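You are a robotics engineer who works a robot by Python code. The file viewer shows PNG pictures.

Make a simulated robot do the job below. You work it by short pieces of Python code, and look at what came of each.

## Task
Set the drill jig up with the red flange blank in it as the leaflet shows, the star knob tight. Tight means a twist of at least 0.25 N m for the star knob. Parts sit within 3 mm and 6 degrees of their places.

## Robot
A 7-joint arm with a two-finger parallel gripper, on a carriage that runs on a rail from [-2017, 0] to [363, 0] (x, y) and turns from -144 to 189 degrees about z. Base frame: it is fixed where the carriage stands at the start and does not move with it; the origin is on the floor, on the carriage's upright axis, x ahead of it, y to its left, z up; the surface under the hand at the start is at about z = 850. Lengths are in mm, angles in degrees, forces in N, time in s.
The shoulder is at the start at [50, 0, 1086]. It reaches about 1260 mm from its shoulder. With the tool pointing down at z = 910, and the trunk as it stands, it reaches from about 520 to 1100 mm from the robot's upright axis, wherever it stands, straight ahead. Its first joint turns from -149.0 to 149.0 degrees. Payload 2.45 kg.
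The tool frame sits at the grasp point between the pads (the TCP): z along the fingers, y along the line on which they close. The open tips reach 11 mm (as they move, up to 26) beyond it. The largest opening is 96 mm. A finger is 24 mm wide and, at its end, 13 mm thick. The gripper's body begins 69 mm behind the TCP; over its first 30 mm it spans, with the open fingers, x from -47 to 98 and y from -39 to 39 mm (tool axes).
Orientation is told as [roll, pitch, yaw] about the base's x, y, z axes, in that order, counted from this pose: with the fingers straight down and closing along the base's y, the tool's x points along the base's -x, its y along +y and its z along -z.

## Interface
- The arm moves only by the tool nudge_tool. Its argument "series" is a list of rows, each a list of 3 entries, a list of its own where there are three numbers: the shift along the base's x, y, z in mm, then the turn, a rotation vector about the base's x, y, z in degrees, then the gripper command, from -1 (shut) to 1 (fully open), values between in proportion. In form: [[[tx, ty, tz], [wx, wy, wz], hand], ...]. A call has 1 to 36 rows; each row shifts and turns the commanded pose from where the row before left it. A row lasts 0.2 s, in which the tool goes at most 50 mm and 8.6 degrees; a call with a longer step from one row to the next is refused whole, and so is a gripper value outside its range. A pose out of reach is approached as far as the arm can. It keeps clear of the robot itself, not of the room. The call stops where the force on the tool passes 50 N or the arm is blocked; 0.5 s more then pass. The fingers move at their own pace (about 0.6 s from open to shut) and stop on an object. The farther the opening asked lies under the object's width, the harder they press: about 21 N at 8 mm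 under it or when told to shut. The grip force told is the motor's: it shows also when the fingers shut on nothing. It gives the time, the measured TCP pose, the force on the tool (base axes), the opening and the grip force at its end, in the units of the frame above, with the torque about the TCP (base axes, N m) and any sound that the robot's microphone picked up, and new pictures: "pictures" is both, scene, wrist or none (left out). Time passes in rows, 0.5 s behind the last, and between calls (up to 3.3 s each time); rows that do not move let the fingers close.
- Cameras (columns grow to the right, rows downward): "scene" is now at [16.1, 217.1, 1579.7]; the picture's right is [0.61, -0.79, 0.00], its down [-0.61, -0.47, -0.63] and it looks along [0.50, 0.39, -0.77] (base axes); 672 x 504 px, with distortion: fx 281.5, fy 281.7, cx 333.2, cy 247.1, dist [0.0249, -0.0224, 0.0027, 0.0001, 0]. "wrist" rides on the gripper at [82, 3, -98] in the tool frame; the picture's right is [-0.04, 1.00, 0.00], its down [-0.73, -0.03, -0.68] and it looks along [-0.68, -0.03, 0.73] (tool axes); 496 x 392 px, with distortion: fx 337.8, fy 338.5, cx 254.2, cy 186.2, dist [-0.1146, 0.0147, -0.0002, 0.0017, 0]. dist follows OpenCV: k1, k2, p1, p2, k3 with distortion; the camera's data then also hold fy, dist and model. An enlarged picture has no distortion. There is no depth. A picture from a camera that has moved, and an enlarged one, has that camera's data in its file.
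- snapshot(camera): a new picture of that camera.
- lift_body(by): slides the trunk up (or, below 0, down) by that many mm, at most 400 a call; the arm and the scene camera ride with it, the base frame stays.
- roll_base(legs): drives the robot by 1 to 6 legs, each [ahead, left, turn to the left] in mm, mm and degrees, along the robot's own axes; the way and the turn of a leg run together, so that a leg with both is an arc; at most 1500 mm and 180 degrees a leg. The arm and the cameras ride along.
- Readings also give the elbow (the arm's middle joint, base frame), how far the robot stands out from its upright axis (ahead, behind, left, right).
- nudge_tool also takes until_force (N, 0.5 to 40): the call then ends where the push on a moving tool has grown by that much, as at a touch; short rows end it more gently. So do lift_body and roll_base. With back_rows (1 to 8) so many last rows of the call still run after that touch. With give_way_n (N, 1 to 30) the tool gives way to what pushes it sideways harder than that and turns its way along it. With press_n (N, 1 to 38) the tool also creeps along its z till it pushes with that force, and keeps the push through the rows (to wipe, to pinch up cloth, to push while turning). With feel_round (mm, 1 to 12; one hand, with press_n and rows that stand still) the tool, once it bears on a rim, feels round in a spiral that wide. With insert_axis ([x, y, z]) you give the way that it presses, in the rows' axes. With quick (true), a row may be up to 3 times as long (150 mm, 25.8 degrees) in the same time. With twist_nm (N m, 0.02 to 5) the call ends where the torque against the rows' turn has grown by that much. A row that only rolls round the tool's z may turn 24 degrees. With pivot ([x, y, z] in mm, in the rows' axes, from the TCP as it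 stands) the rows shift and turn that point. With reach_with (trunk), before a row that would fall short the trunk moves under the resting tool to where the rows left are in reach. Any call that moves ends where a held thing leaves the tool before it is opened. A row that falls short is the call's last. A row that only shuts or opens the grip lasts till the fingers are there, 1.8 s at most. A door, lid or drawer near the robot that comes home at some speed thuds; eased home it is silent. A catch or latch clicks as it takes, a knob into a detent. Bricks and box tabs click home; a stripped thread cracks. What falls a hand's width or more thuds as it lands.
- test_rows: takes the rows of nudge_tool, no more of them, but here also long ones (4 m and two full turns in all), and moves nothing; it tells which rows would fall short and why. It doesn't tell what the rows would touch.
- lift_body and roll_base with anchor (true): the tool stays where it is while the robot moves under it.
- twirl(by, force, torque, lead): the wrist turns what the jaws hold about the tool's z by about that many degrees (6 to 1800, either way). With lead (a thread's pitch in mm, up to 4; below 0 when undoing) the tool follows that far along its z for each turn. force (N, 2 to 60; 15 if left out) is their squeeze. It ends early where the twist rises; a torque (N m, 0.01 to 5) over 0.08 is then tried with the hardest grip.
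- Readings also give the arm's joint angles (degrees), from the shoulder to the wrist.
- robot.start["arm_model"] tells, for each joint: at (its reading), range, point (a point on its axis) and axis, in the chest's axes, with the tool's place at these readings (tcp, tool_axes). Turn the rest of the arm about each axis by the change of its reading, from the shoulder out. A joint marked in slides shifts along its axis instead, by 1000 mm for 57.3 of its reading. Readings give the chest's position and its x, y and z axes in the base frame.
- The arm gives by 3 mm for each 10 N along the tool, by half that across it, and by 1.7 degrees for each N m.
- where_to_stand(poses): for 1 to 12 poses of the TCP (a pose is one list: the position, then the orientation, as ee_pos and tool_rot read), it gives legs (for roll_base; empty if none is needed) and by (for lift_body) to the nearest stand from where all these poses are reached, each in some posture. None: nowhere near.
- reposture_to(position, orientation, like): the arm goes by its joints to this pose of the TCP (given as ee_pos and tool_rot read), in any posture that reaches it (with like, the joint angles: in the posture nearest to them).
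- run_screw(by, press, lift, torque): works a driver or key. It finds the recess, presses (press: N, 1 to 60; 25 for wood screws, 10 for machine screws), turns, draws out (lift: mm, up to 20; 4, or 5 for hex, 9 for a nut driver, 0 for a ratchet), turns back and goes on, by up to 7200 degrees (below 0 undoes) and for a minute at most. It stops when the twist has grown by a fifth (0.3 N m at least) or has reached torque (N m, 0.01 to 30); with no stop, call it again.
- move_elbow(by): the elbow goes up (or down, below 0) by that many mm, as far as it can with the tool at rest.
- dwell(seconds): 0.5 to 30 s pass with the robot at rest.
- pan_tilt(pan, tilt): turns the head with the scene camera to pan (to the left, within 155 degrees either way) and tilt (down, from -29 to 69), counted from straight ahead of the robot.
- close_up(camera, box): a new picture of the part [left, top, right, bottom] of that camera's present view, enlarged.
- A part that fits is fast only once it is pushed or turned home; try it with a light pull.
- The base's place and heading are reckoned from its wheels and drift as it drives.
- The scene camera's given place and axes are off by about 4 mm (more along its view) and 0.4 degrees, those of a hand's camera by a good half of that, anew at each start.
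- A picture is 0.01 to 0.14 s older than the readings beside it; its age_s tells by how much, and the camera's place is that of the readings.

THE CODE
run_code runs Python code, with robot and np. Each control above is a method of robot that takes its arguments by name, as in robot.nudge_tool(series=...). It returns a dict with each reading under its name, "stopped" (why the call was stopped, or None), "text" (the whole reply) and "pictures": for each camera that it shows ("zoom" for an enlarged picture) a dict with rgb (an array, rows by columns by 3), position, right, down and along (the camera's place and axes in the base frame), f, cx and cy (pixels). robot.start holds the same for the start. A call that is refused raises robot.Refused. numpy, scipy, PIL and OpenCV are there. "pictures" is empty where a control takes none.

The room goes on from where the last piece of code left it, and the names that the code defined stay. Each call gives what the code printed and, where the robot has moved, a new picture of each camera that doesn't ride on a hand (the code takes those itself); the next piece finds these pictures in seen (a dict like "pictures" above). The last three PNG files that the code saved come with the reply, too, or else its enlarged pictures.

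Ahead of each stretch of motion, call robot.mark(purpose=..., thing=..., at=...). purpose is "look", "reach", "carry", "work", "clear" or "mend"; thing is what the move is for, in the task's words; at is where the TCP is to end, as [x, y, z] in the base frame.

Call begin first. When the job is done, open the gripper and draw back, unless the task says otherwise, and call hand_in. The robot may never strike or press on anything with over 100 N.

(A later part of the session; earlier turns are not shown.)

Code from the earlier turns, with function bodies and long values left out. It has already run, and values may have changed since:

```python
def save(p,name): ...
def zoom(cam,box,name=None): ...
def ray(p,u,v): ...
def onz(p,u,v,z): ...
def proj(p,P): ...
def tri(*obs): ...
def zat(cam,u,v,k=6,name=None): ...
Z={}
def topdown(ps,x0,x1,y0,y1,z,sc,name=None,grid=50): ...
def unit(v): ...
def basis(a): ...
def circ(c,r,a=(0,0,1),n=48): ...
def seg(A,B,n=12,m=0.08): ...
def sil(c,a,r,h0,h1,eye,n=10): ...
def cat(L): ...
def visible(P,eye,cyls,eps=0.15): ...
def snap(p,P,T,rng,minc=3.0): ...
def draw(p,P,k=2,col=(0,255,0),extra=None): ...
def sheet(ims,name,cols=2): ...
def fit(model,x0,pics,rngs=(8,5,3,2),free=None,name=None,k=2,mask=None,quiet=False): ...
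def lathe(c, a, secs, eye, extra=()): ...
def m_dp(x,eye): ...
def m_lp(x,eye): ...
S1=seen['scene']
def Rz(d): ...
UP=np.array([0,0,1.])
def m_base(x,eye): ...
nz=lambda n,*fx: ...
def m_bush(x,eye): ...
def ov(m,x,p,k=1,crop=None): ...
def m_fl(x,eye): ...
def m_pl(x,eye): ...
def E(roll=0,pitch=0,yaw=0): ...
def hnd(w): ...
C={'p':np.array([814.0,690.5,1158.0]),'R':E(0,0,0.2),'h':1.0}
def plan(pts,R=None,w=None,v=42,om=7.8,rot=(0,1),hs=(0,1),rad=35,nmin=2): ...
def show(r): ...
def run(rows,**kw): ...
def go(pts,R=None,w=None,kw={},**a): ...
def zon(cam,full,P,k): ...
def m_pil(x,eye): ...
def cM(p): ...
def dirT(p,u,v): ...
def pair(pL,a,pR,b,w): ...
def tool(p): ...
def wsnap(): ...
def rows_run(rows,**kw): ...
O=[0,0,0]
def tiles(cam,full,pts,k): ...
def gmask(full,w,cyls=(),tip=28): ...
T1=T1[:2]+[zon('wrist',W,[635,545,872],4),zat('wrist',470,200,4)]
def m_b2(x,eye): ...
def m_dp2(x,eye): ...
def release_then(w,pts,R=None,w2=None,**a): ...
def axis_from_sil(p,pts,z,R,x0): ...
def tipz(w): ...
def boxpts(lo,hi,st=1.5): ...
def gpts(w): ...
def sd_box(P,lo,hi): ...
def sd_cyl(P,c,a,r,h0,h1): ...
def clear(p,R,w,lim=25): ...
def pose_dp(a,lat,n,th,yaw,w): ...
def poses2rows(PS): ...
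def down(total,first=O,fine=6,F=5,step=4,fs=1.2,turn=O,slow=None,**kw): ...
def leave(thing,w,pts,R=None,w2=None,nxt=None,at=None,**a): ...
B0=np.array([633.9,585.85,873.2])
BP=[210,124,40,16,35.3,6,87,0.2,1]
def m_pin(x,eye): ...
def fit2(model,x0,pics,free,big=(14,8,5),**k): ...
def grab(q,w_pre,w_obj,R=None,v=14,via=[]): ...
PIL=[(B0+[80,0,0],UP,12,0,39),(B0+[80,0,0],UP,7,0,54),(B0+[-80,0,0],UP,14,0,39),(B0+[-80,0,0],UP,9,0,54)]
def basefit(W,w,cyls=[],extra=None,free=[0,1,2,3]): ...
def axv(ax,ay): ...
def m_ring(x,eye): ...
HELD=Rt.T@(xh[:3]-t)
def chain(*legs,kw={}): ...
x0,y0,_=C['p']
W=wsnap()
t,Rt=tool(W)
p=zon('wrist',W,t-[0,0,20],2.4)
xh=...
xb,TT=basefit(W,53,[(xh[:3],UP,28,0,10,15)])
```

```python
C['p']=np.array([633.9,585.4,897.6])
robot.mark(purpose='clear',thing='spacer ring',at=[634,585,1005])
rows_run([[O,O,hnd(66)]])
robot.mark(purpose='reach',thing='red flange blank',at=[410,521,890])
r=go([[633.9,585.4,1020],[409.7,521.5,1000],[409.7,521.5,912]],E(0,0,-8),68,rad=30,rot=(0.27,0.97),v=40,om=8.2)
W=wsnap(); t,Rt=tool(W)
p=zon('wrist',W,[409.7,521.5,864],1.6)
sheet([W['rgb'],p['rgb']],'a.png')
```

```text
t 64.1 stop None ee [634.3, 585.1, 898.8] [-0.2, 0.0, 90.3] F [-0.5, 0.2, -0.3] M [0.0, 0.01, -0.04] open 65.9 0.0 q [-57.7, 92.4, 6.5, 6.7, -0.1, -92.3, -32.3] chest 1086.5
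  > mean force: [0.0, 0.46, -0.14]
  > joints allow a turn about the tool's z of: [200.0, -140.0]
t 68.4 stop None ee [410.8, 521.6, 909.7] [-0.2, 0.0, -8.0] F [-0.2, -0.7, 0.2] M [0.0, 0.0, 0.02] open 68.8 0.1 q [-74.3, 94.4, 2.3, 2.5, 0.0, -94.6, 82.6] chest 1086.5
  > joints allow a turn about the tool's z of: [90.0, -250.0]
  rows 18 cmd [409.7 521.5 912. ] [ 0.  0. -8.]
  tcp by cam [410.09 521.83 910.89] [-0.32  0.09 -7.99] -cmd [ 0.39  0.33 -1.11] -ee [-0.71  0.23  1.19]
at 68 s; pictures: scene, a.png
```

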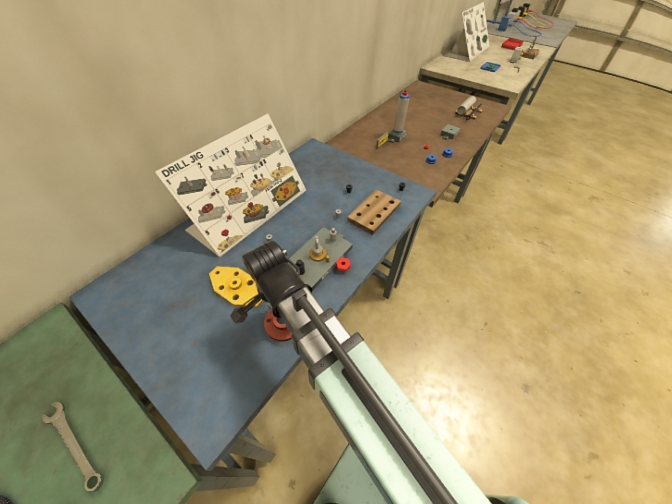

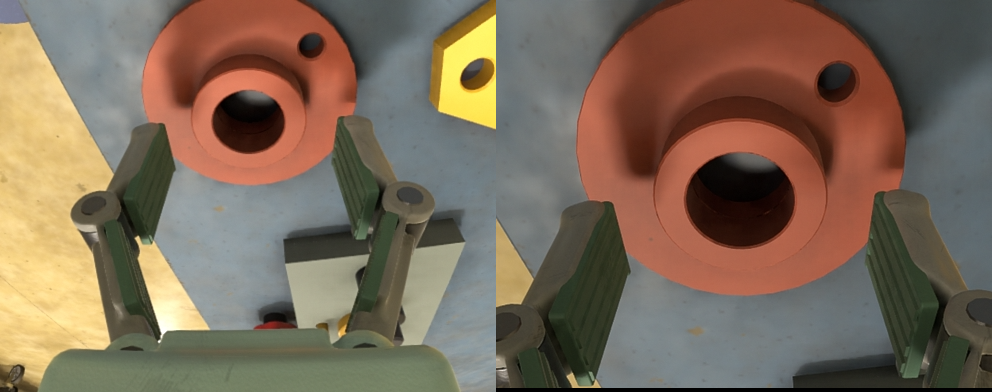

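```python
def frame(ax,ay,az):
    a=axv(ax,ay); e=Rz(az)@[1,0,0]; e=unit(e-a*(e@a)); return np.stack([e,np.cross(a,e),a],1)
def m_fl(x,eye):
    cx,cy,cz,ax,ay,az,R,H,Rh,Hh,ri,d,rp,ch=x; c=np.array([cx,cy,cz]); F=frame(ax,ay,az); a=F[:,2]
    L=[circ(c+a*(H-ch),R,a,96),circ(c+a*H,Rh,a,64),circ(c+a*(Hh-ch),Rh,a,64),circ(c+a*(Hh-ch),ri,a,64),circ(c+a*Hh,ri+ch,a),circ(c+F@[d,0,H-1],rp,a),circ(c+F@[d,0,H],rp+1,a)]
    return (*cat(L),[(c,a,R,ch,H-ch,ri),(c,a,Rh,H-1,Hh-ch,ri)])
c=onz(p,244,200,880); h=onz(p,341,80,864); print(c,h)
FT=[p,zat('wrist',250,105,3.2),zat('wrist',312,48,5)]
x=fit2(m_fl,[c[0],c[1],852,0,0,127.2,52,12,26,28,16.25,40,5.4,0.8],FT,[0,1,5,6,7,8,9,10,11,12,13],big=(12,8,5),mask=gmask(W,68))
x_=fit(m_fl,[*x[:11],40,*x[12:]],FT,rngs=(4,3,2),free=[0,1,2,5,6,8,9,10,12,13],mask=gmask(W,68))
print(x[:3]-t,x_[:3]-t)
sheet([ov(m_fl,x,q) for q in FT],'a.png',3)
```

```text
[407.69 520.53 880.  ] [384.15 552.39 864.  ]
fit [407.94 520.56 852.     0.     0.   126.67  50.83  14.1   25.49  29.69  15.9   39.22   5.32   0.6 ] n 723 med 0.18
fit [408.03 520.54 851.82   0.     0.   126.9   50.89  14.1   25.52  29.71  15.92  40.     5.36   0.6 ] n 640 med 0.28
[ -2.15  -1.27 -58.89] [ -2.05  -1.29 -59.07]
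at 68 s; pictures: a.png
```

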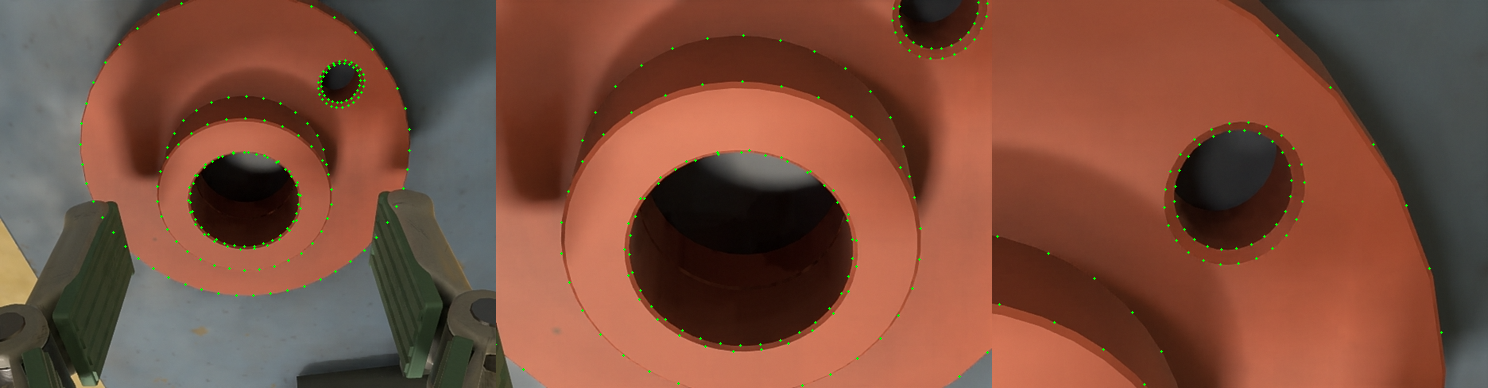

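```python
k=40/x[11]; e=W['position']; ctop=e+(x[:3]+[0,0,x[7]]-e)*k
FP=[51.85,12,26,27.9,16.22,40,5.43,0.6]
xf=fit(m_fl,[*(ctop-[0,0,12]),0,0,x[5],*FP],FT,rngs=(3,2),free=[0,1,2,3,4,5],mask=gmask(W,68))
d=xf[:3]-t; print(d)
r=grab(C['p']+[d[0],d[1],d[2]+15+22.9],60,52,v=10)
W=wsnap(); t,Rt=tool(W)
def fl_tiles(W):
    t,Rt=tool(W); return [zon('wrist',W,t-[0,0,24],1.4),zon('wrist',W,t-[0,0,14],2.7),zon('wrist',W,t+Rt@[28,28.5,26],5)]
FT=fl_tiles(W)
xh=fit2(m_fl,[*(t-[0,0,37.9]),0,0,xf[5],*FP],FT,[0,1,2,3,4,5],big=(12,8,5),mask=gmask(W,52))
HELD=Rt.T@(xh[:3]-t); HF=Rt.T@frame(*xh[3:6]); print('in tool',HELD,HF)
sheet([ov(m_fl,xh,q) for q in FT],'a.png',3)
```

```text
fit [409.47 520.18 851.27   0.05   0.09 126.63  51.85  12.    26.    27.9   16.22  40.     5.43   0.6 ] n 719 med 0.2
[ -0.62  -1.65 -59.62]
t 70.9 stop None ee [409.1, 520.0, 891.4] [-0.2, 0.0, -8.0] F [-0.6, 1.2, -0.8] M [-0.02, -0.02, 0.02] open 50.5 20.4 q [-74.4, 92.3, 2.2, 2.4, 0.1, -92.5, 82.6] chest 1086.5
  > mean force: [0.06, 0.65, 0.39]
  > joints allow a turn about the tool's z of: [90.0, -250.0]
  tcp by cam [407.99 520.15 890.04] [-0.18  0.05 -7.99] -cmd [-1.09  0.3  -0.24] -ee [-1.11  0.15 -1.36]
fit [408.57 519.92 850.35  -0.06  -0.04 126.69  51.85  12.    26.    27.9   16.22  40.     5.43   0.6 ] n 638 med 0.21
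in tool [-0.64 -0.02 39.69] [[ 0.7   0.71  0.  ]
 [ 0.71 -0.7  -0.  ]
 [-0.    0.   -1.  ]]
at 71 s; pictures: scene, a.png
```

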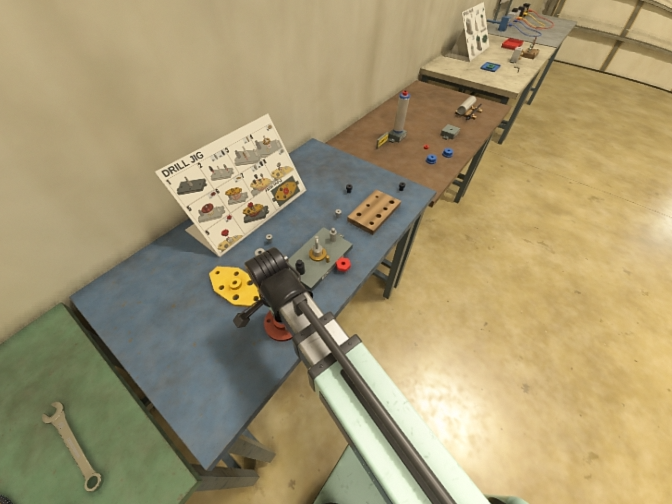

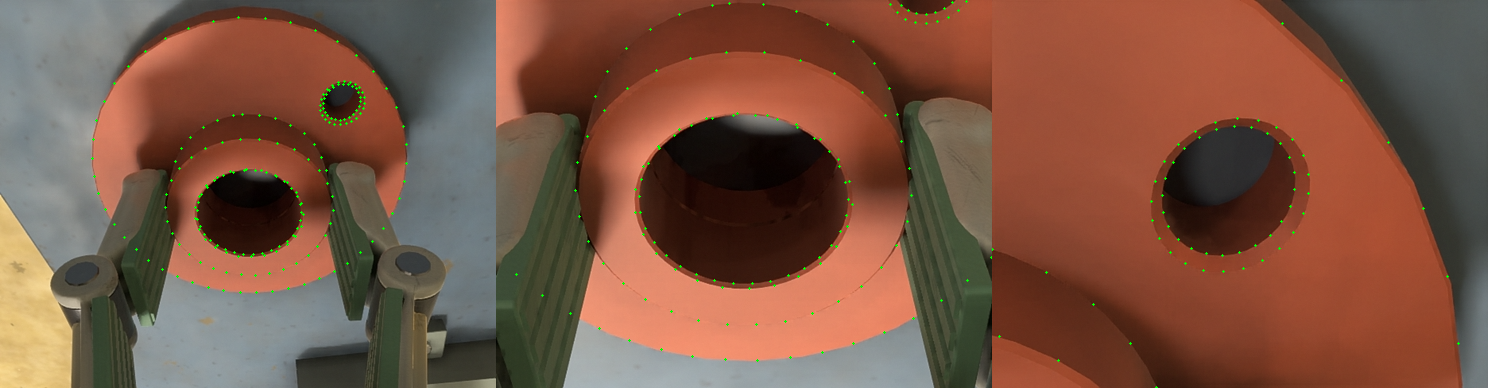

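```python
robot.mark(purpose='carry',thing='red flange blank',at=[634,585,923])
x0,y0,_=C['p']
r=chain(([[x0,y0,985],[540,558,1042],[634.2,585.3,1042],[634.2,585.3,1015]],dict(R=E(0,0,135.4),rad=40,v=30,om=8.2,rot=(0.1,0.97))),([[634.2,585.3,956]],dict(v=18)))
W=wsnap(); t,Rt=tool(W)
def held_init(t,Rt):
    F=Rt@HF; return [*(t+Rt@HELD),np.degrees(np.arctan(F[0,2]/F[2,2])),np.degrees(np.arctan(F[1,2]/F[2,2])),np.degrees(np.arctan2(F[1,0],F[0,0]))]
FT=fl_tiles(W)
xh=fit2(m_fl,[*held_init(t,Rt),*FP],FT,[0,1,2,3,4,5],big=(8,5),mask=gmask(W,52,[(B0,UP,7,0,88)]))
xb,TT=basefit(W,51,[(xh[:3],UP,53,0,12,15),(xh[:3],UP,27,0,28,15)])
print('offset',xb[:3]-xh[:3],'in tool',Rt.T@(xh[:3]-t))
sheet([W['rgb'],ov(m_fl,xh,FT[0])]+[ov(m_b2,xb,TT[i]) for i in (0,2,3,4)],'a.png',3)
```

```text
t 76.8 stop None ee [634.6, 585.3, 956.8] [0.1, -0.1, 135.1] F [-0.1, -0.4, -8.4] M [-0.01, 0.03, 0.01] open 50.5 20.7 q [-57.5, 97.2, 6.7, 6.8, 0.1, -97.2, -77.4] chest 1086.4
  > joints allow a turn about the tool's z of: [250.0, -90.0]
  rows 27 cmd [634.2 585.3 956. ]
  tcp by cam [635.72 585.72 956.73] [ -0.02  -0.09 135.17] -cmd [1.52 0.42 0.73] -ee [ 1.12  0.42 -0.07]
fit [635.22 586.26 916.96   0.27   0.04 -89.99  51.85  12.    26.    27.9   16.22  40.     5.43   0.6 ] n 623 med 0.2
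fit [633.59 586.63 873.54   0.07   0.     0.   210.   124.    40.    16.    35.3    6.    87.     0.2    1.  ] n 74 med 0.16
  frame offset [-0.31  0.78  0.34] true tcp [636.03 584.95 956.39]
offset [ -1.63   0.36 -43.41] in tool [-0.67 -0.02 39.78]
at 77 s; pictures: scene, a.png
```

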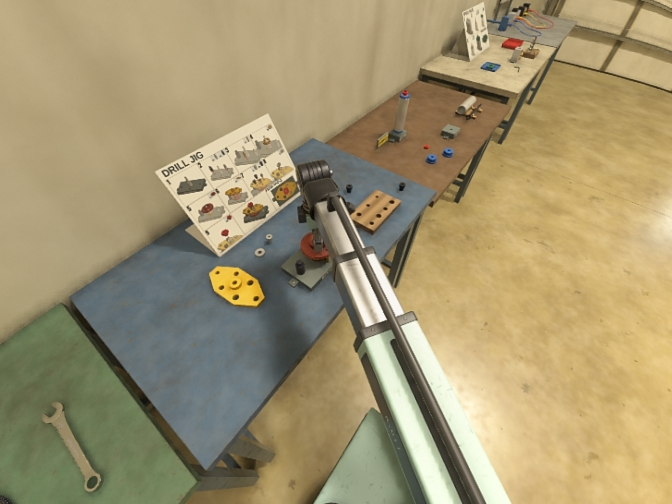

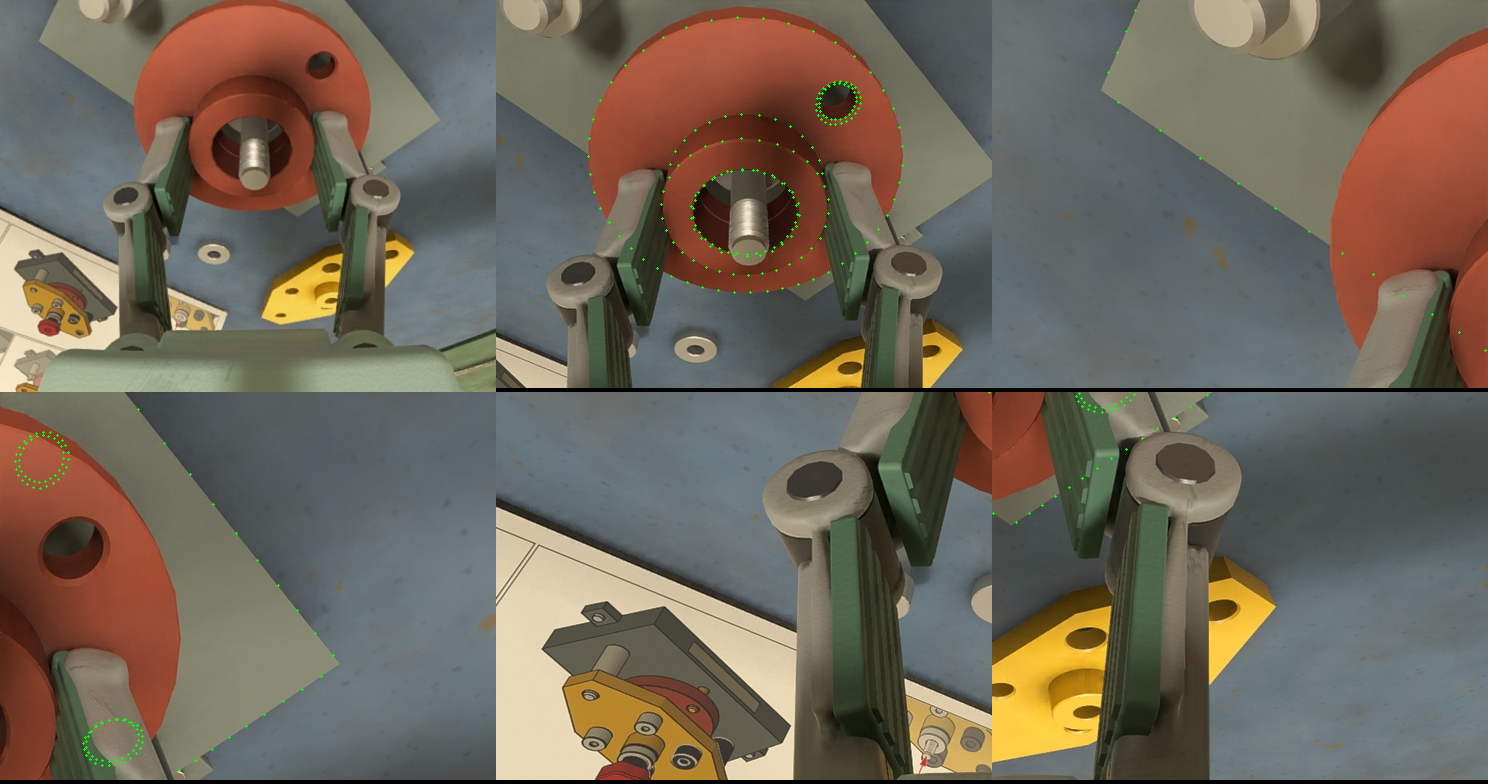

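```python
C['p']=t-(xb[:3]-B0); W5=W; XB_W5=xb; Z['w5_wash']=zat('wrist',213,253,6)
r=down(38,[-1.7,0.36,-2],fine=8,slow=(7,22),F=9,turn=[0,-0.15,0.05])
W=wsnap(); t,Rt=tool(W)
FT=fl_tiles(W)
xh=fit2(m_fl,[*held_init(t,Rt),*FP],FT,[0,1,2,3,4,5],big=(8,5),mask=gmask(W,52,[(B0,UP,7,0,88)]+PIL))
print('flange',xh[:3],'in tool',Rt.T@(xh[:3]-t))
s=zon('scene',S1,[634,590,890],7)
sheet([W['rgb'],s['rgb']],'a.png',3)
```

```text
t 81.5 stop stopped in row 20: the force on the tool changed by as much as was asked; the commanded pose now lies on the row's line, as far along as the tool got ee [632.3, 585.9, 924.1] [-0.1, -0.1, 135.7] F [-0.7, -1.7, -4.6] M [0.05, -0.06, 0.04] open 50.5 20.3 q [-57.7, 94.5, 6.5, 6.7, 0.0, -94.3, -77.7] chest 1086.3
  > joints allow a turn about the tool's z of: [250.0, -90.0]
  > stopped in row 20: the force on the tool changed by as much as was asked; the commanded pose now lies on the row's line, as far along as the tool got
  z per row [954.4 950.4 948.6 946.8 945.  943.2 941.4 939.6 937.8 936.  934.2 930.2 926.4 925.2 924.  922.8 921.6 920.4 919.2 918.4]
  tcp by cam [632.97 587.25 923.02] [ -0.14  -0.15 135.67] -cmd [-1.36  1.94  4.63] -ee [ 0.67  1.35 -1.08]
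fit [632.55 587.86 883.21   0.08  -0.04 -89.49  51.85  12.    26.    27.9   16.22  40.     5.43   0.6 ] n 450 med 0.21
flange [632.55 587.86 883.21] in tool [-0.62 -0.04 39.81]
at 81 s; pictures: scene, a.png
```

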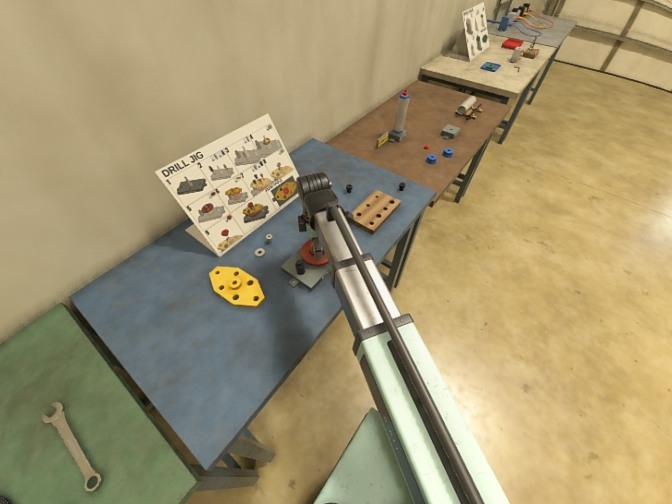

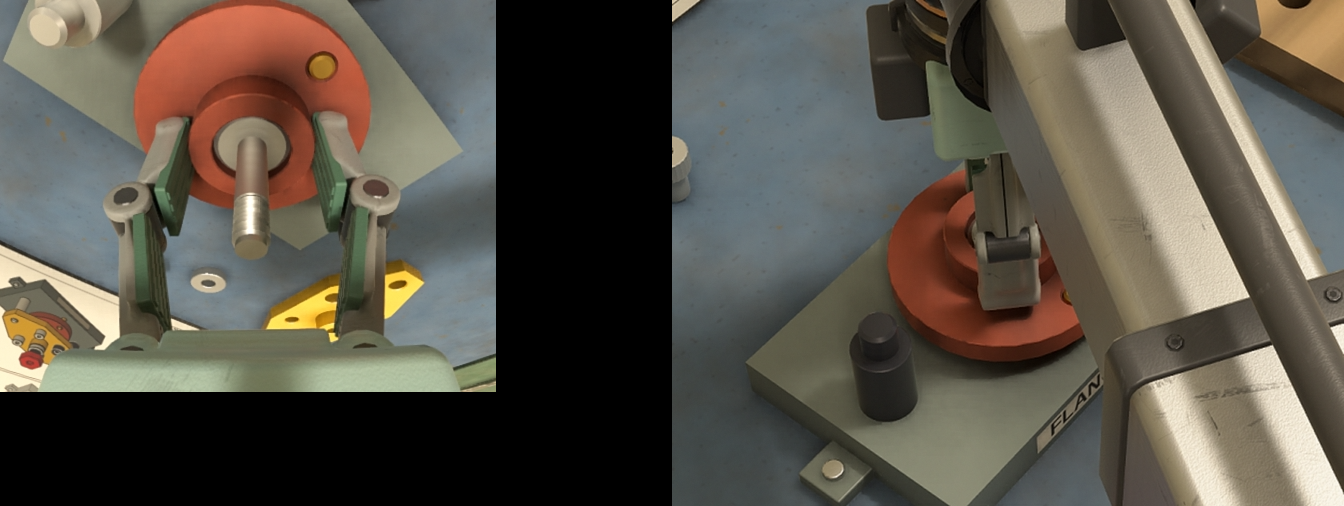

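```python
C['p']=np.array([634.0,585.4,922.3])
robot.mark(purpose='clear',thing='red flange blank',at=[634,585,1005])
rows_run([[O,O,hnd(64)]])
robot.mark(purpose='reach',thing='yellow drill plate',at=[405,712,891])
r=go([[634,585.4,1018],[404.8,712,1000],[404.8,712,915]],E(0,0,183.7),50,rad=30,rot=(0.27,0.9),hs=(0.4,0.8),v=40,om=8.2)
W=wsnap(); t,Rt=tool(W)
def pl_tiles(W,z):
    t,Rt=tool(W); return [zon('wrist',W,t+Rt@[u,v,z],k) for u,v,k in [(0,0,2.0),(0,-72,3),(0,72,3)]]
PT=pl_tiles(W,50)
sheet([W['rgb']]+[q['rgb'] for q in PT],'a.png')
```

```text
t 82.2 stop None ee [632.4, 586.0, 924.2] [-0.1, -0.1, 135.7] F [-0.6, -0.6, 0.1] M [0.01, 0.0, 0.0] open 64.0 0.0 q [-57.7, 94.4, 6.6, 6.7, 0.0, -94.3, -77.7] chest 1086.5
  > mean force: [-0.18, -0.12, -1.9]
  > joints allow a turn about the tool's z of: [250.0, -90.0]
t 85.6 stop None ee [403.5, 711.2, 914.8] [0.0, 0.3, -176.1] F [-0.9, -0.5, -1.2] M [0.01, 0.01, -0.02] open 49.8 0.0 q [-79.0, 93.6, 7.5, 7.7, -0.2, -93.6, -104.6] chest 1086.5
  > joints allow a turn about the tool's z of: [270.0, -60.0]
  rows 14 cmd [404.8 712.  915. ] [   0.     0.  -176.3]
  tcp by cam [402.43 713.49 915.5 ] [   0.      0.07 -176.22] -cmd [-2.37  1.49  0.5 ] -ee [-1.07  2.29  0.7 ]
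at 86 s; pictures: scene, a.png
```

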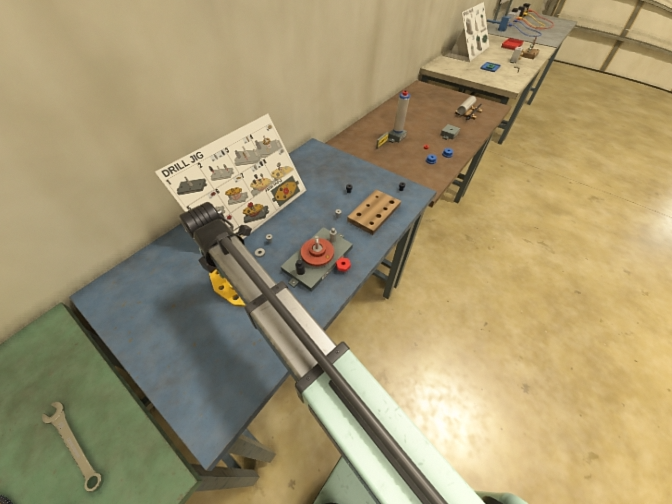

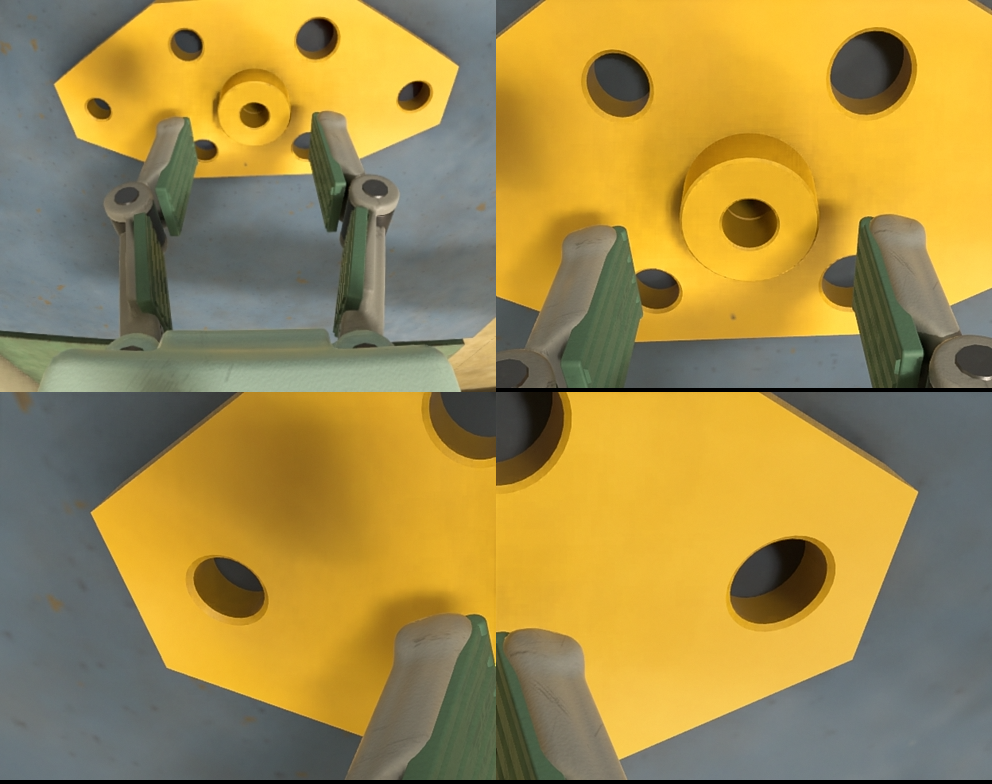

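```python
def m_pl(x,eye):
    # origin on the plate's top face
    cx,cy,cz,ax,ay,az,Rh,Hh,ri,cl,b,cb,ch,L,e,a2,Wd=x; c=np.array([cx,cy,cz]); F=frame(ax,ay,az); a=F[:,2]
    Ls=[circ(c,Rh,a),circ(c+a*(Hh-.6),Rh,a),circ(c+a*(Hh-.6),ri,a)]
    for u,v,r in [(-80,0,8+cl),(80,0,6+cl),(-b,b,9+cb),(-b,-b,9+cb),(b,b,7+cb),(b,-b,7+cb)]: Ls+=[circ(c+F@[u,v,-ch],r,a,40),circ(c+F@[u,v,0],r+ch,a,40)]
    V=[c+F@[u,v,0] for u,v in [(L,-e),(L,e),(a2,Wd),(-a2,Wd),(-L,e),(-L,-e),(-a2,-Wd),(a2,-Wd)]]
    Ls+=[seg(V[i],V[(i+1)%8],16) for i in range(8)]
    return (*cat(Ls),[(c,a,Rh,-1,Hh-.6,ri)])
a=onz(PT[1],228,198,863.5); b=onz(PT[2],285,191,863.5); c=(a+b)/2; print(c,np.linalg.norm(a-b))
x=fit(m_pl,[*c,0,0,np.degrees(np.arctan2(*(a-b)[1::-1])),17,14,6.8,0.3,29,0.25,1.2,98,16,40,48],PT,free=[0,1,2,5,6,7,8,9,10,11,13,14,15,16],rngs=(5,3,2),mask=gmask(W,50))
xp=fit(m_pl,x,PT,rngs=(3,2,1.5),mask=gmask(W,50)); PP=list(xp[6:])
print(xp[:3]-t)
sheet([ov(m_pl,xp,q) for q in PT],'a.png',3)
```

```text
[403.31 712.38 863.5 ] 160.2728467295501
fit [403.21 712.56 863.87   0.     0.    94.01  17.03  13.74   6.75   0.11  29.02   0.14   1.2   98.06  16.05  39.91  48.14] n 654 med 0.3
fit [403.24 712.53 863.88   0.14  -0.05  93.98  17.    13.82   6.74   0.21  29.01   0.21   1.03  98.06  16.02  39.97  48.07] n 660 med 0.09
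[  0.81  -0.96 -51.62]
at 86 s; pictures: a.png
```

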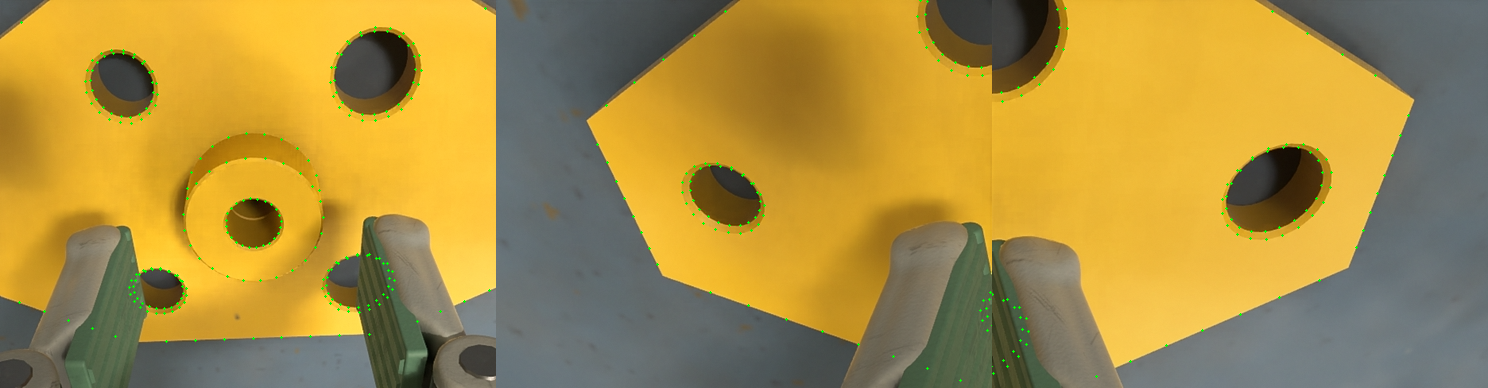

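```python
r=grab(C['p']+[0.8,-0.95,-25.0],42,34,v=10)
W=wsnap(); t,Rt=tool(W)
PT=pl_tiles(W,27)
xh=fit2(m_pl,[*(t-[0,0,27]),0,0,xp[5],*PP],PT,[0,1,2,3,4,5],big=(12,8,5),mask=gmask(W,34))
xh=fit(m_pl,xh,PT,free=[0,1,2,3,4,5],rngs=(6,4,3,2),mask=gmask(W,34))
HELD=Rt.T@(xh[:3]-t); HF=Rt.T@frame(*xh[3:6]); print('in tool',HELD,HF*57.3)
sheet([ov(m_pl,xh,q) for q in PT],'a.png',3)
```

```text
t 88.0 stop None ee [403.7, 710.6, 891.1] [0.0, 0.3, -176.2] F [-0.5, 0.1, -0.3] M [0.1, 0.04, -0.01] open 33.9 20.7 q [-78.9, 91.7, 7.5, 7.6, -0.2, -91.8, -104.7] chest 1086.5
  > mean force: [-0.11, -0.43, 0.31]
  > joints allow a turn about the tool's z of: [270.0, -60.0]
  tcp by cam [403.85 711.66 890.8 ] [   0.15    0.14 -176.3 ] -cmd [-1.75  0.61  0.8 ] -ee [ 0.15  1.06 -0.3 ]
fit [403.25 711.65 862.49   0.08   0.08  93.94  17.    13.82   6.74   0.21  29.01   0.21   1.03  98.06  16.02  39.97  48.07] n 518 med 0.08
fit [403.25 711.65 862.49   0.08   0.08  93.94  17.    13.82   6.74   0.21  29.01   0.21   1.03  98.06  16.02  39.97  48.07] n 518 med 0.08
in tool [-0.66 -0.11 28.31] [[ -0.24 -57.3    0.22]
 [-57.3    0.24   0.08]
 [ -0.08  -0.22 -57.3 ]]
at 88 s; pictures: scene, a.png
```

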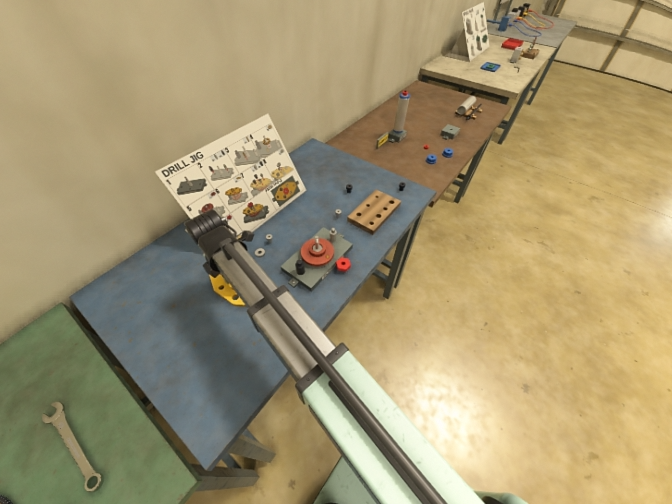

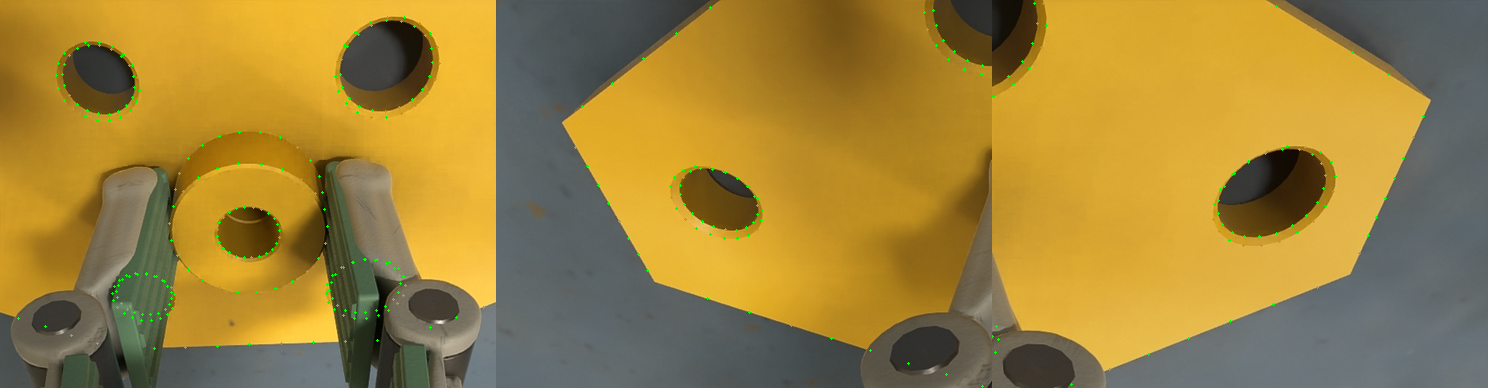

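```python
robot.mark(purpose='carry',thing='yellow drill plate',at=[634,585,952])
x0,y0,_=C['p']
r=go([[x0,y0,985],[510,655,1034],[634.8,584.6,1034],[634.8,584.6,1008.5]],E(0,0,89.85),rad=40,v=28,om=6.5,rot=(0.14,0.93))
W=wsnap(); t,Rt=tool(W)
PT=pl_tiles(W,28)
xh=fit2(m_pl,[*held_init(t,Rt),*PP],PT,[0,1,2,3,4,5],big=(8,5),mask=gmask(W,34))
xh=fit(m_pl,xh,PT,free=[0,1,2,3,4,5],rngs=(6,4,3,2),mask=gmask(W,34))
sheet([W['rgb']]+[ov(m_pl,xh,q) for q in PT],'a.png',2)
```

```text
t 92.3 stop None ee [634.7, 583.2, 1009.9] [0.1, 0.2, 90.1] F [0.0, 0.2, -4.8] M [-0.01, 0.02, 0.0] open 33.9 20.7 q [-57.6, 101.4, 6.9, 7.1, -0.1, -101.6, -32.2] chest 1086.5
  > joints allow a turn about the tool's z of: [200.0, -140.0]
  rows 19 cmd [ 634.8  584.6 1008.5] [ 0.    0.   89.85]
  tcp by cam [ 635.14  584.9  1008.52] [ 0.02  0.13 90.15] -cmd [0.34 0.3  0.02] -ee [ 0.44  1.7  -1.38]
fit [635.24 585.51 980.19  -0.05  -0.1    0.41  17.    13.82   6.74   0.21  29.01   0.21   1.03  98.06  16.02  39.97  48.07] n 526 med 0.09
fit [635.24 585.51 980.19  -0.05  -0.1    0.41  17.    13.82   6.74   0.21  29.01   0.21   1.03  98.06  16.02  39.97  48.07] n 526 med 0.09
at 92 s; pictures: scene, a.png
```

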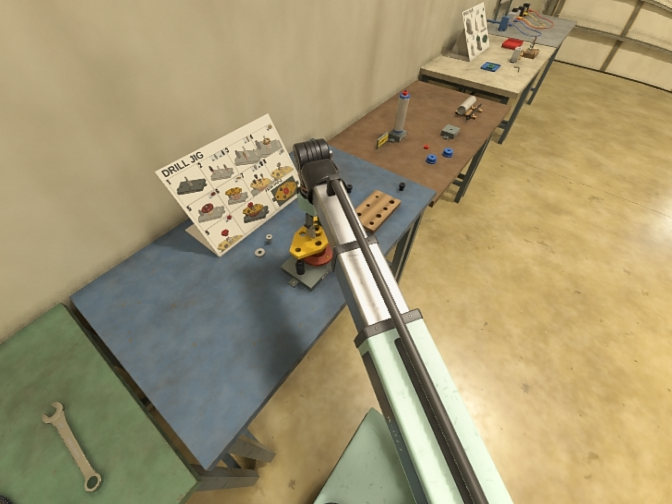

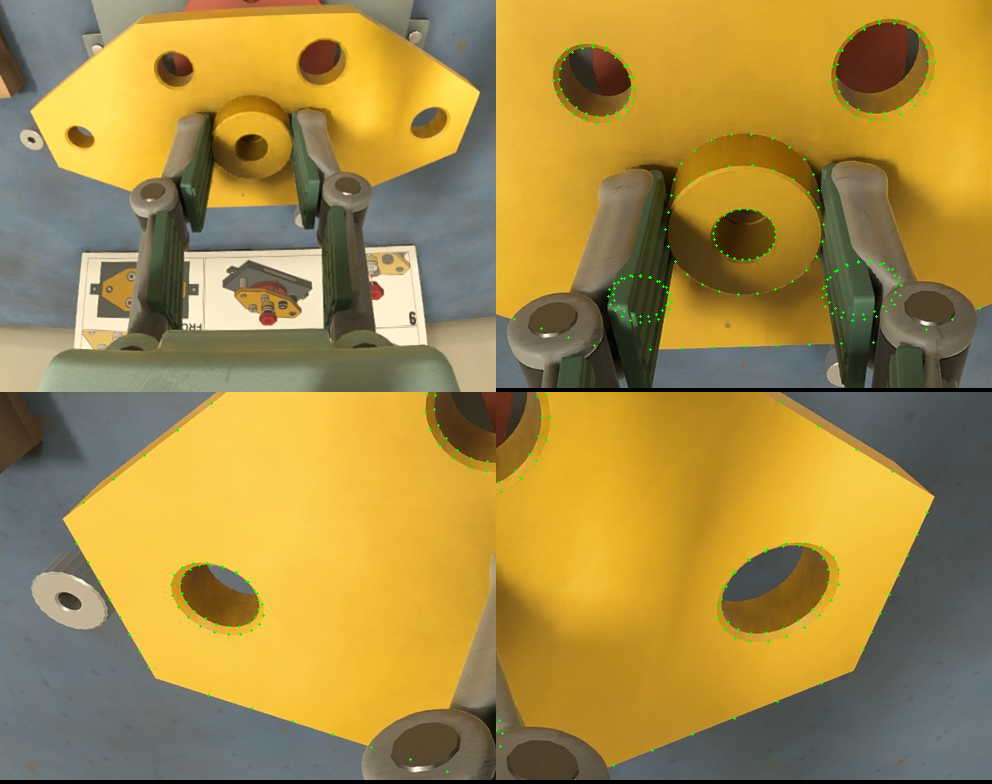

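```python
o,d=ray(T1[0],57,152); q=o+d*((585.84+0.15)-o[1])/d[1]; SCR=q-np.array([633.93,585.84,873.26]); print('screw',SCR)
def m_ref(x,eye):
    cx,cy,cz,yaw,rs=x; c=np.array([cx,cy,cz]); R=Rz(yaw)
    L=[circ(c+R@[s*SCR[0],0,SCR[2]],rs,UP,24) for s in (1,-1)]+[seg(c+R@[s*105,-62,0],c+R@[s*105,62,0],60) for s in (1,-1)]+[circ(c+[0,0,21.4],51.85,UP,200)]
    return (*cat(L),[])
def plate_mask(xh,grow=1.0):
    c=xh[:3]; F=frame(*xh[3:6])
    def m(p,P):
        e=F.T@(p['position']-c); Q=(P-c)@F; ok=np.ones(len(P),bool)
        for z in (0,-6,-12):
            s=(z-Q[:,2])/(e[2]-Q[:,2]); X=np.abs(Q+(e-Q)*s[:,None])
            ok&=~((s>0)&(X[:,0]<98+grow)&(X[:,1]<48+grow)&(X[:,1]<48+grow*1.2-(X[:,0]-40)*32/58))
        return ok
    return m
RT=[zat('wrist',105,38,5),zat('wrist',405,38,5),zat('wrist',255,38,2.8)]
xr=fit(m_ref,[634,586.5,873.2,0.1,4.3],RT,free=[0,1],rngs=(12,8,5),mask=plate_mask(xh))
xr=fit(m_ref,xr,RT,rngs=(4,3,2),mask=plate_mask(xh))
print('offset',xr[:3]-xh[:3],xr[3]-xh[5])
s=zon('scene',S1,[634,590,920],6)
ms=lambda p,P:(proj(p,P)[:,0]<400)
xs=fit2(m_pl,[634,590,980,0,0,0.4,*PP],[s],[0,1,2,5],big=(12,8,5),mask=ms)
xbs=fit2(m_b2,[632.5,590.6,873.2,0.1,0,0,*BP],[s],[0,1,2,3],big=(8,5),mask=lambda p,P:ms(p,P)&plate_mask(xs)(p,P)&(np.abs(P[:,:2]-[633,590]).max(1)>58)&(np.linalg.norm(P[:,:2]-[553,590],axis=1)>15))
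sheet([ov(m_ref,xr,q) for q in RT]+[ov(m_pl,xs,s)],'a.png',2)
```

```text
screw [116.67   0.15 -11.24]
fit [634.2 586.5 873.2   0.1   4.3] n 65 med 0.38
fit [634.18 586.75 873.1    0.19   4.64] n 65 med 0.09
offset [  -1.06    1.24 -107.09] -0.2168925152813924
fit [633.49 589.24 980.2    0.     0.     0.53  17.    13.82   6.74   0.21  29.01   0.21   1.03  98.06  16.02  39.97  48.07] n 445 med 0.24
fit [632.69 590.4  873.3    0.02   0.     0.   210.   124.    40.    16.    35.3    6.    87.     0.2    1.  ] n 66 med 0.05
at 92 s; pictures: a.png
```

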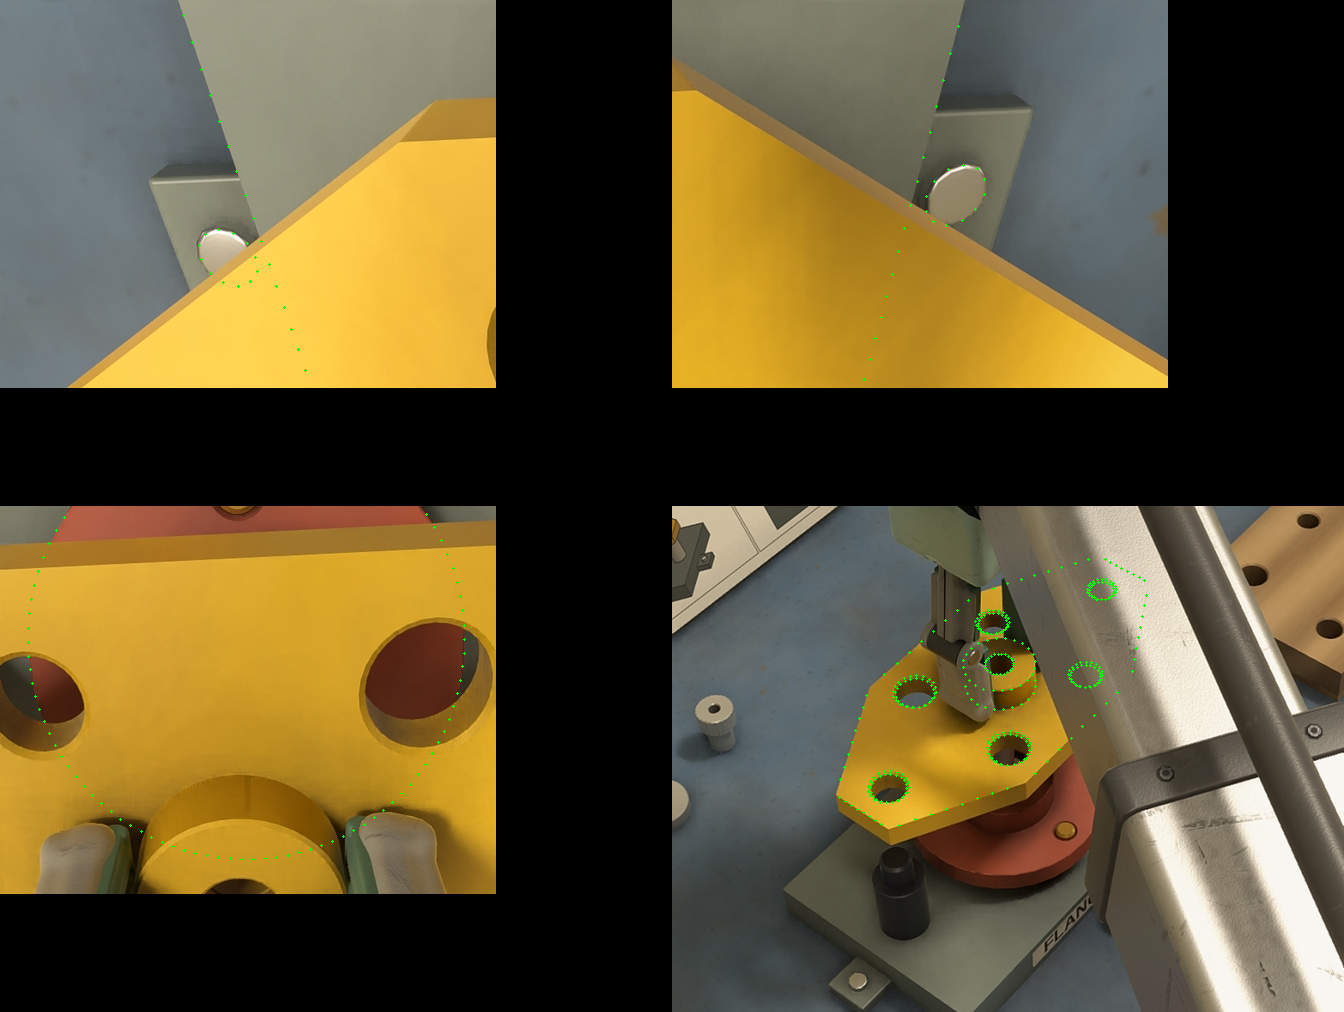

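```python
C['p']=t-(xr[:3]-B0); h=C['h']
steps=[4,2,2,2,3,4,4,5,5,5,3,2,2,2,3,3,2,1.2,1.2,1.2,1.2,1.2,1]
rows=[[[-1.0,1.2,-2],[0,0,-0.28],h]]+[[[0,0,-d],O,h] for d in steps]
print((C['p'][2]+np.cumsum([q[0][2] for q in rows])).round(1))
r=rows_run(rows,until_force=8)
W=wsnap(); t,Rt=tool(W)
PT=pl_tiles(W,28)
xh=fit2(m_pl,[*held_init(t,Rt),*PP],PT,[0,1,2,3,4,5],big=(5,),mask=gmask(W,34,PIL+[(B0,UP,7,0,88)]))
s=zon('scene',S1,[634,590,900],7)
sheet([W['rgb'],s['rgb']],'a.png',2)
```

```text
[1006.6 1002.6 1000.6  998.6  996.6  993.6  989.6  985.6  980.6  975.6  970.6  967.6  965.6  963.6  961.6  958.6  955.6  953.6  952.4  951.2  950.   948.8
  947.6  946.6]
t 97.6 stop stopped in row 24: the force on the tool changed by as much as was asked; the commanded pose now lies on the row's line, as far along as the tool got ee [633.5, 585.5, 952.3] [0.1, 0.2, 89.6] F [0.8, -1.1, -2.5] M [0.04, 0.05, 0.03] open 33.9 20.2 q [-57.7, 96.8, 6.7, 6.8, 0.0, -97.0, -31.6] chest 1086.3
  > joints allow a turn about the tool's z of: [200.0, -140.0]
  > stopped in row 24: the force on the tool changed by as much as was asked; the commanded pose now lies on the row's line, as far along as the tool got
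  tcp by cam [633.83 586.44 951.1 ] [ 0.11  0.13 89.57] -cmd [-0.03  1.24  4.48] -ee [ 0.33  0.94 -1.2 ]
fit [633.89 587.04 922.66   0.01  -0.08  -0.1   17.    13.82   6.74   0.21  29.01   0.21   1.03  98.06  16.02  39.97  48.07] n 321 med 0.08
at 98 s; pictures: scene, a.png
```

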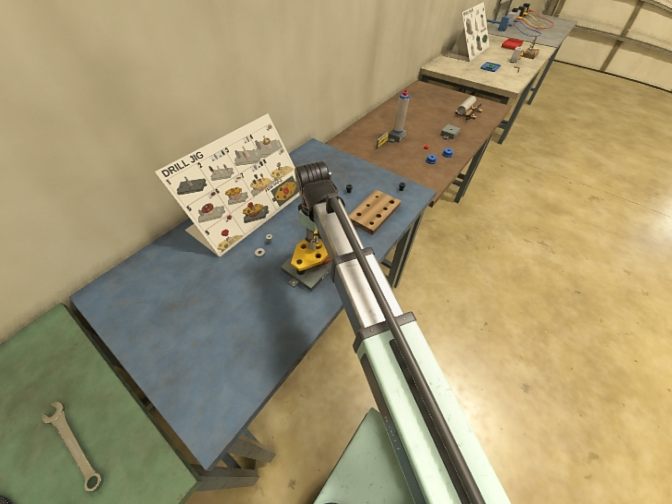

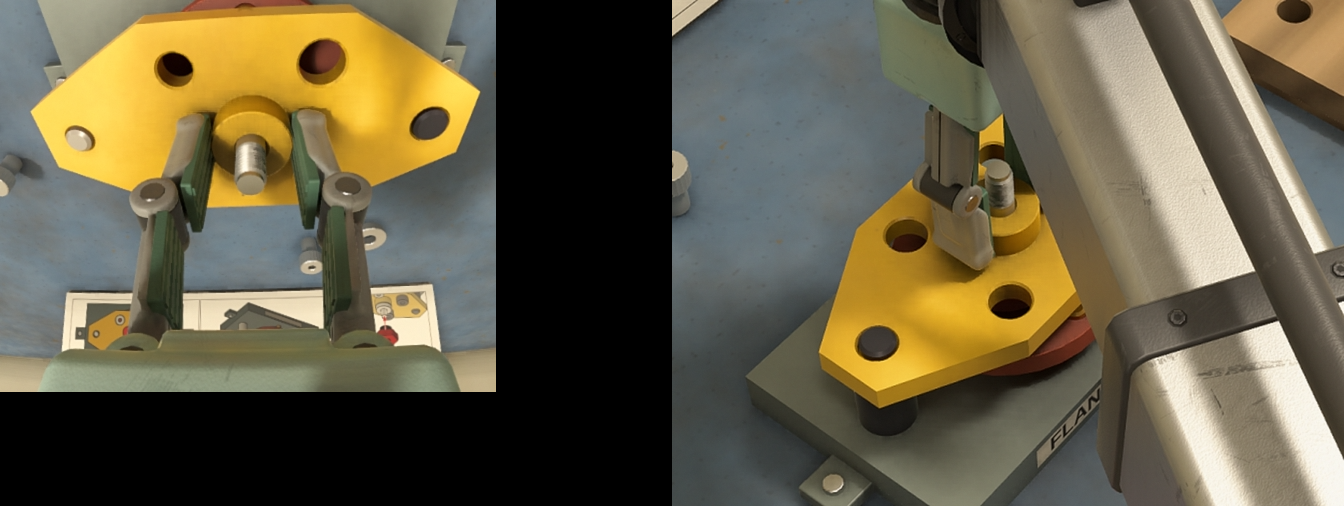

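```python
C['p']=np.array([633.9,585.3,950.8]); P0=B0+[0,0,50]
def m_bush(x,eye):
    cx,cy,cz,ax,ay,r,l,R,H,ri=x; c=np.array([cx,cy,cz]); a=axv(ax,ay)
    L=sil(c,a,r,1.2,l,eye,14)+sil(c,a,R,l,H,eye,8)+[circ(c+a*1.2,r,a),circ(c+a*l,R,a),circ(c+a*H,R,a),circ(c+a*(H-0.5),ri,a)]
    return (*cat(L),[(c,a,r,1.2,l),(c,a,R,l,H,ri)])
LB=[7,18.3,10.36,29.3,3.17]; BB=[9,18.3,12.4,29.4,4.7]
def to_part(thing,w_open,xy,yaw,w,nxt,zg,zh,zup=1010,v=42):
    robot.mark(purpose='clear',thing=thing,at=[float(C['p'][0]),float(C['p'][1]),zup])
    rows_run([[O,O,hnd(w_open)]])
    robot.mark(purpose='reach',thing=nxt,at=[xy[0],xy[1],zg])
    return go([[C['p'][0],C['p'][1],zup+8],[*xy,zup-5],[*xy,zh]],E(0,0,yaw),w,rad=32,rot=(0.27,0.85),hs=(0.4,0.8),v=v)
r=to_part('yellow drill plate',46,(589.5,758.6),70,36,'light drill bush',897,919)
W=wsnap(); t,Rt=tool(W)
p=zon('wrist',W,[589.5,758.6,867],4)
sheet([W['rgb'],p['rgb']],'a.png',2)
```

```text
t 98.4 stop None ee [633.6, 585.6, 952.3] [0.1, 0.2, 89.6] F [0.0, 0.4, -0.3] M [0.01, -0.01, 0.02] open 45.4 0.0 q [-57.7, 96.8, 6.7, 6.8, 0.0, -97.0, -31.6] chest 1086.5
  > mean force: [0.05, 0.1, -1.11]
  > joints allow a turn about the tool's z of: [200.0, -140.0]
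t 100.9 stop None ee [588.1, 757.1, 920.8] [0.2, -0.2, 70.2] F [0.4, -0.5, -0.4] M [-0.02, -0.01, -0.02] open 36.3 0.2 q [-66.7, 93.5, 10.4, 10.5, 0.2, -93.4, -3.3] chest 1086.5
  > joints allow a turn about the tool's z of: [170.0, -170.0]
  rows 10 cmd [589.5 758.6 919. ] [ 0.  0. 70.]
  tcp by cam [588.32 758.16 921.26] [ 0.08 -0.18 70.18] -cmd [-1.18 -0.44  2.26] -ee [0.22 1.06 0.46]
at 101 s; pictures: scene, a.png
```

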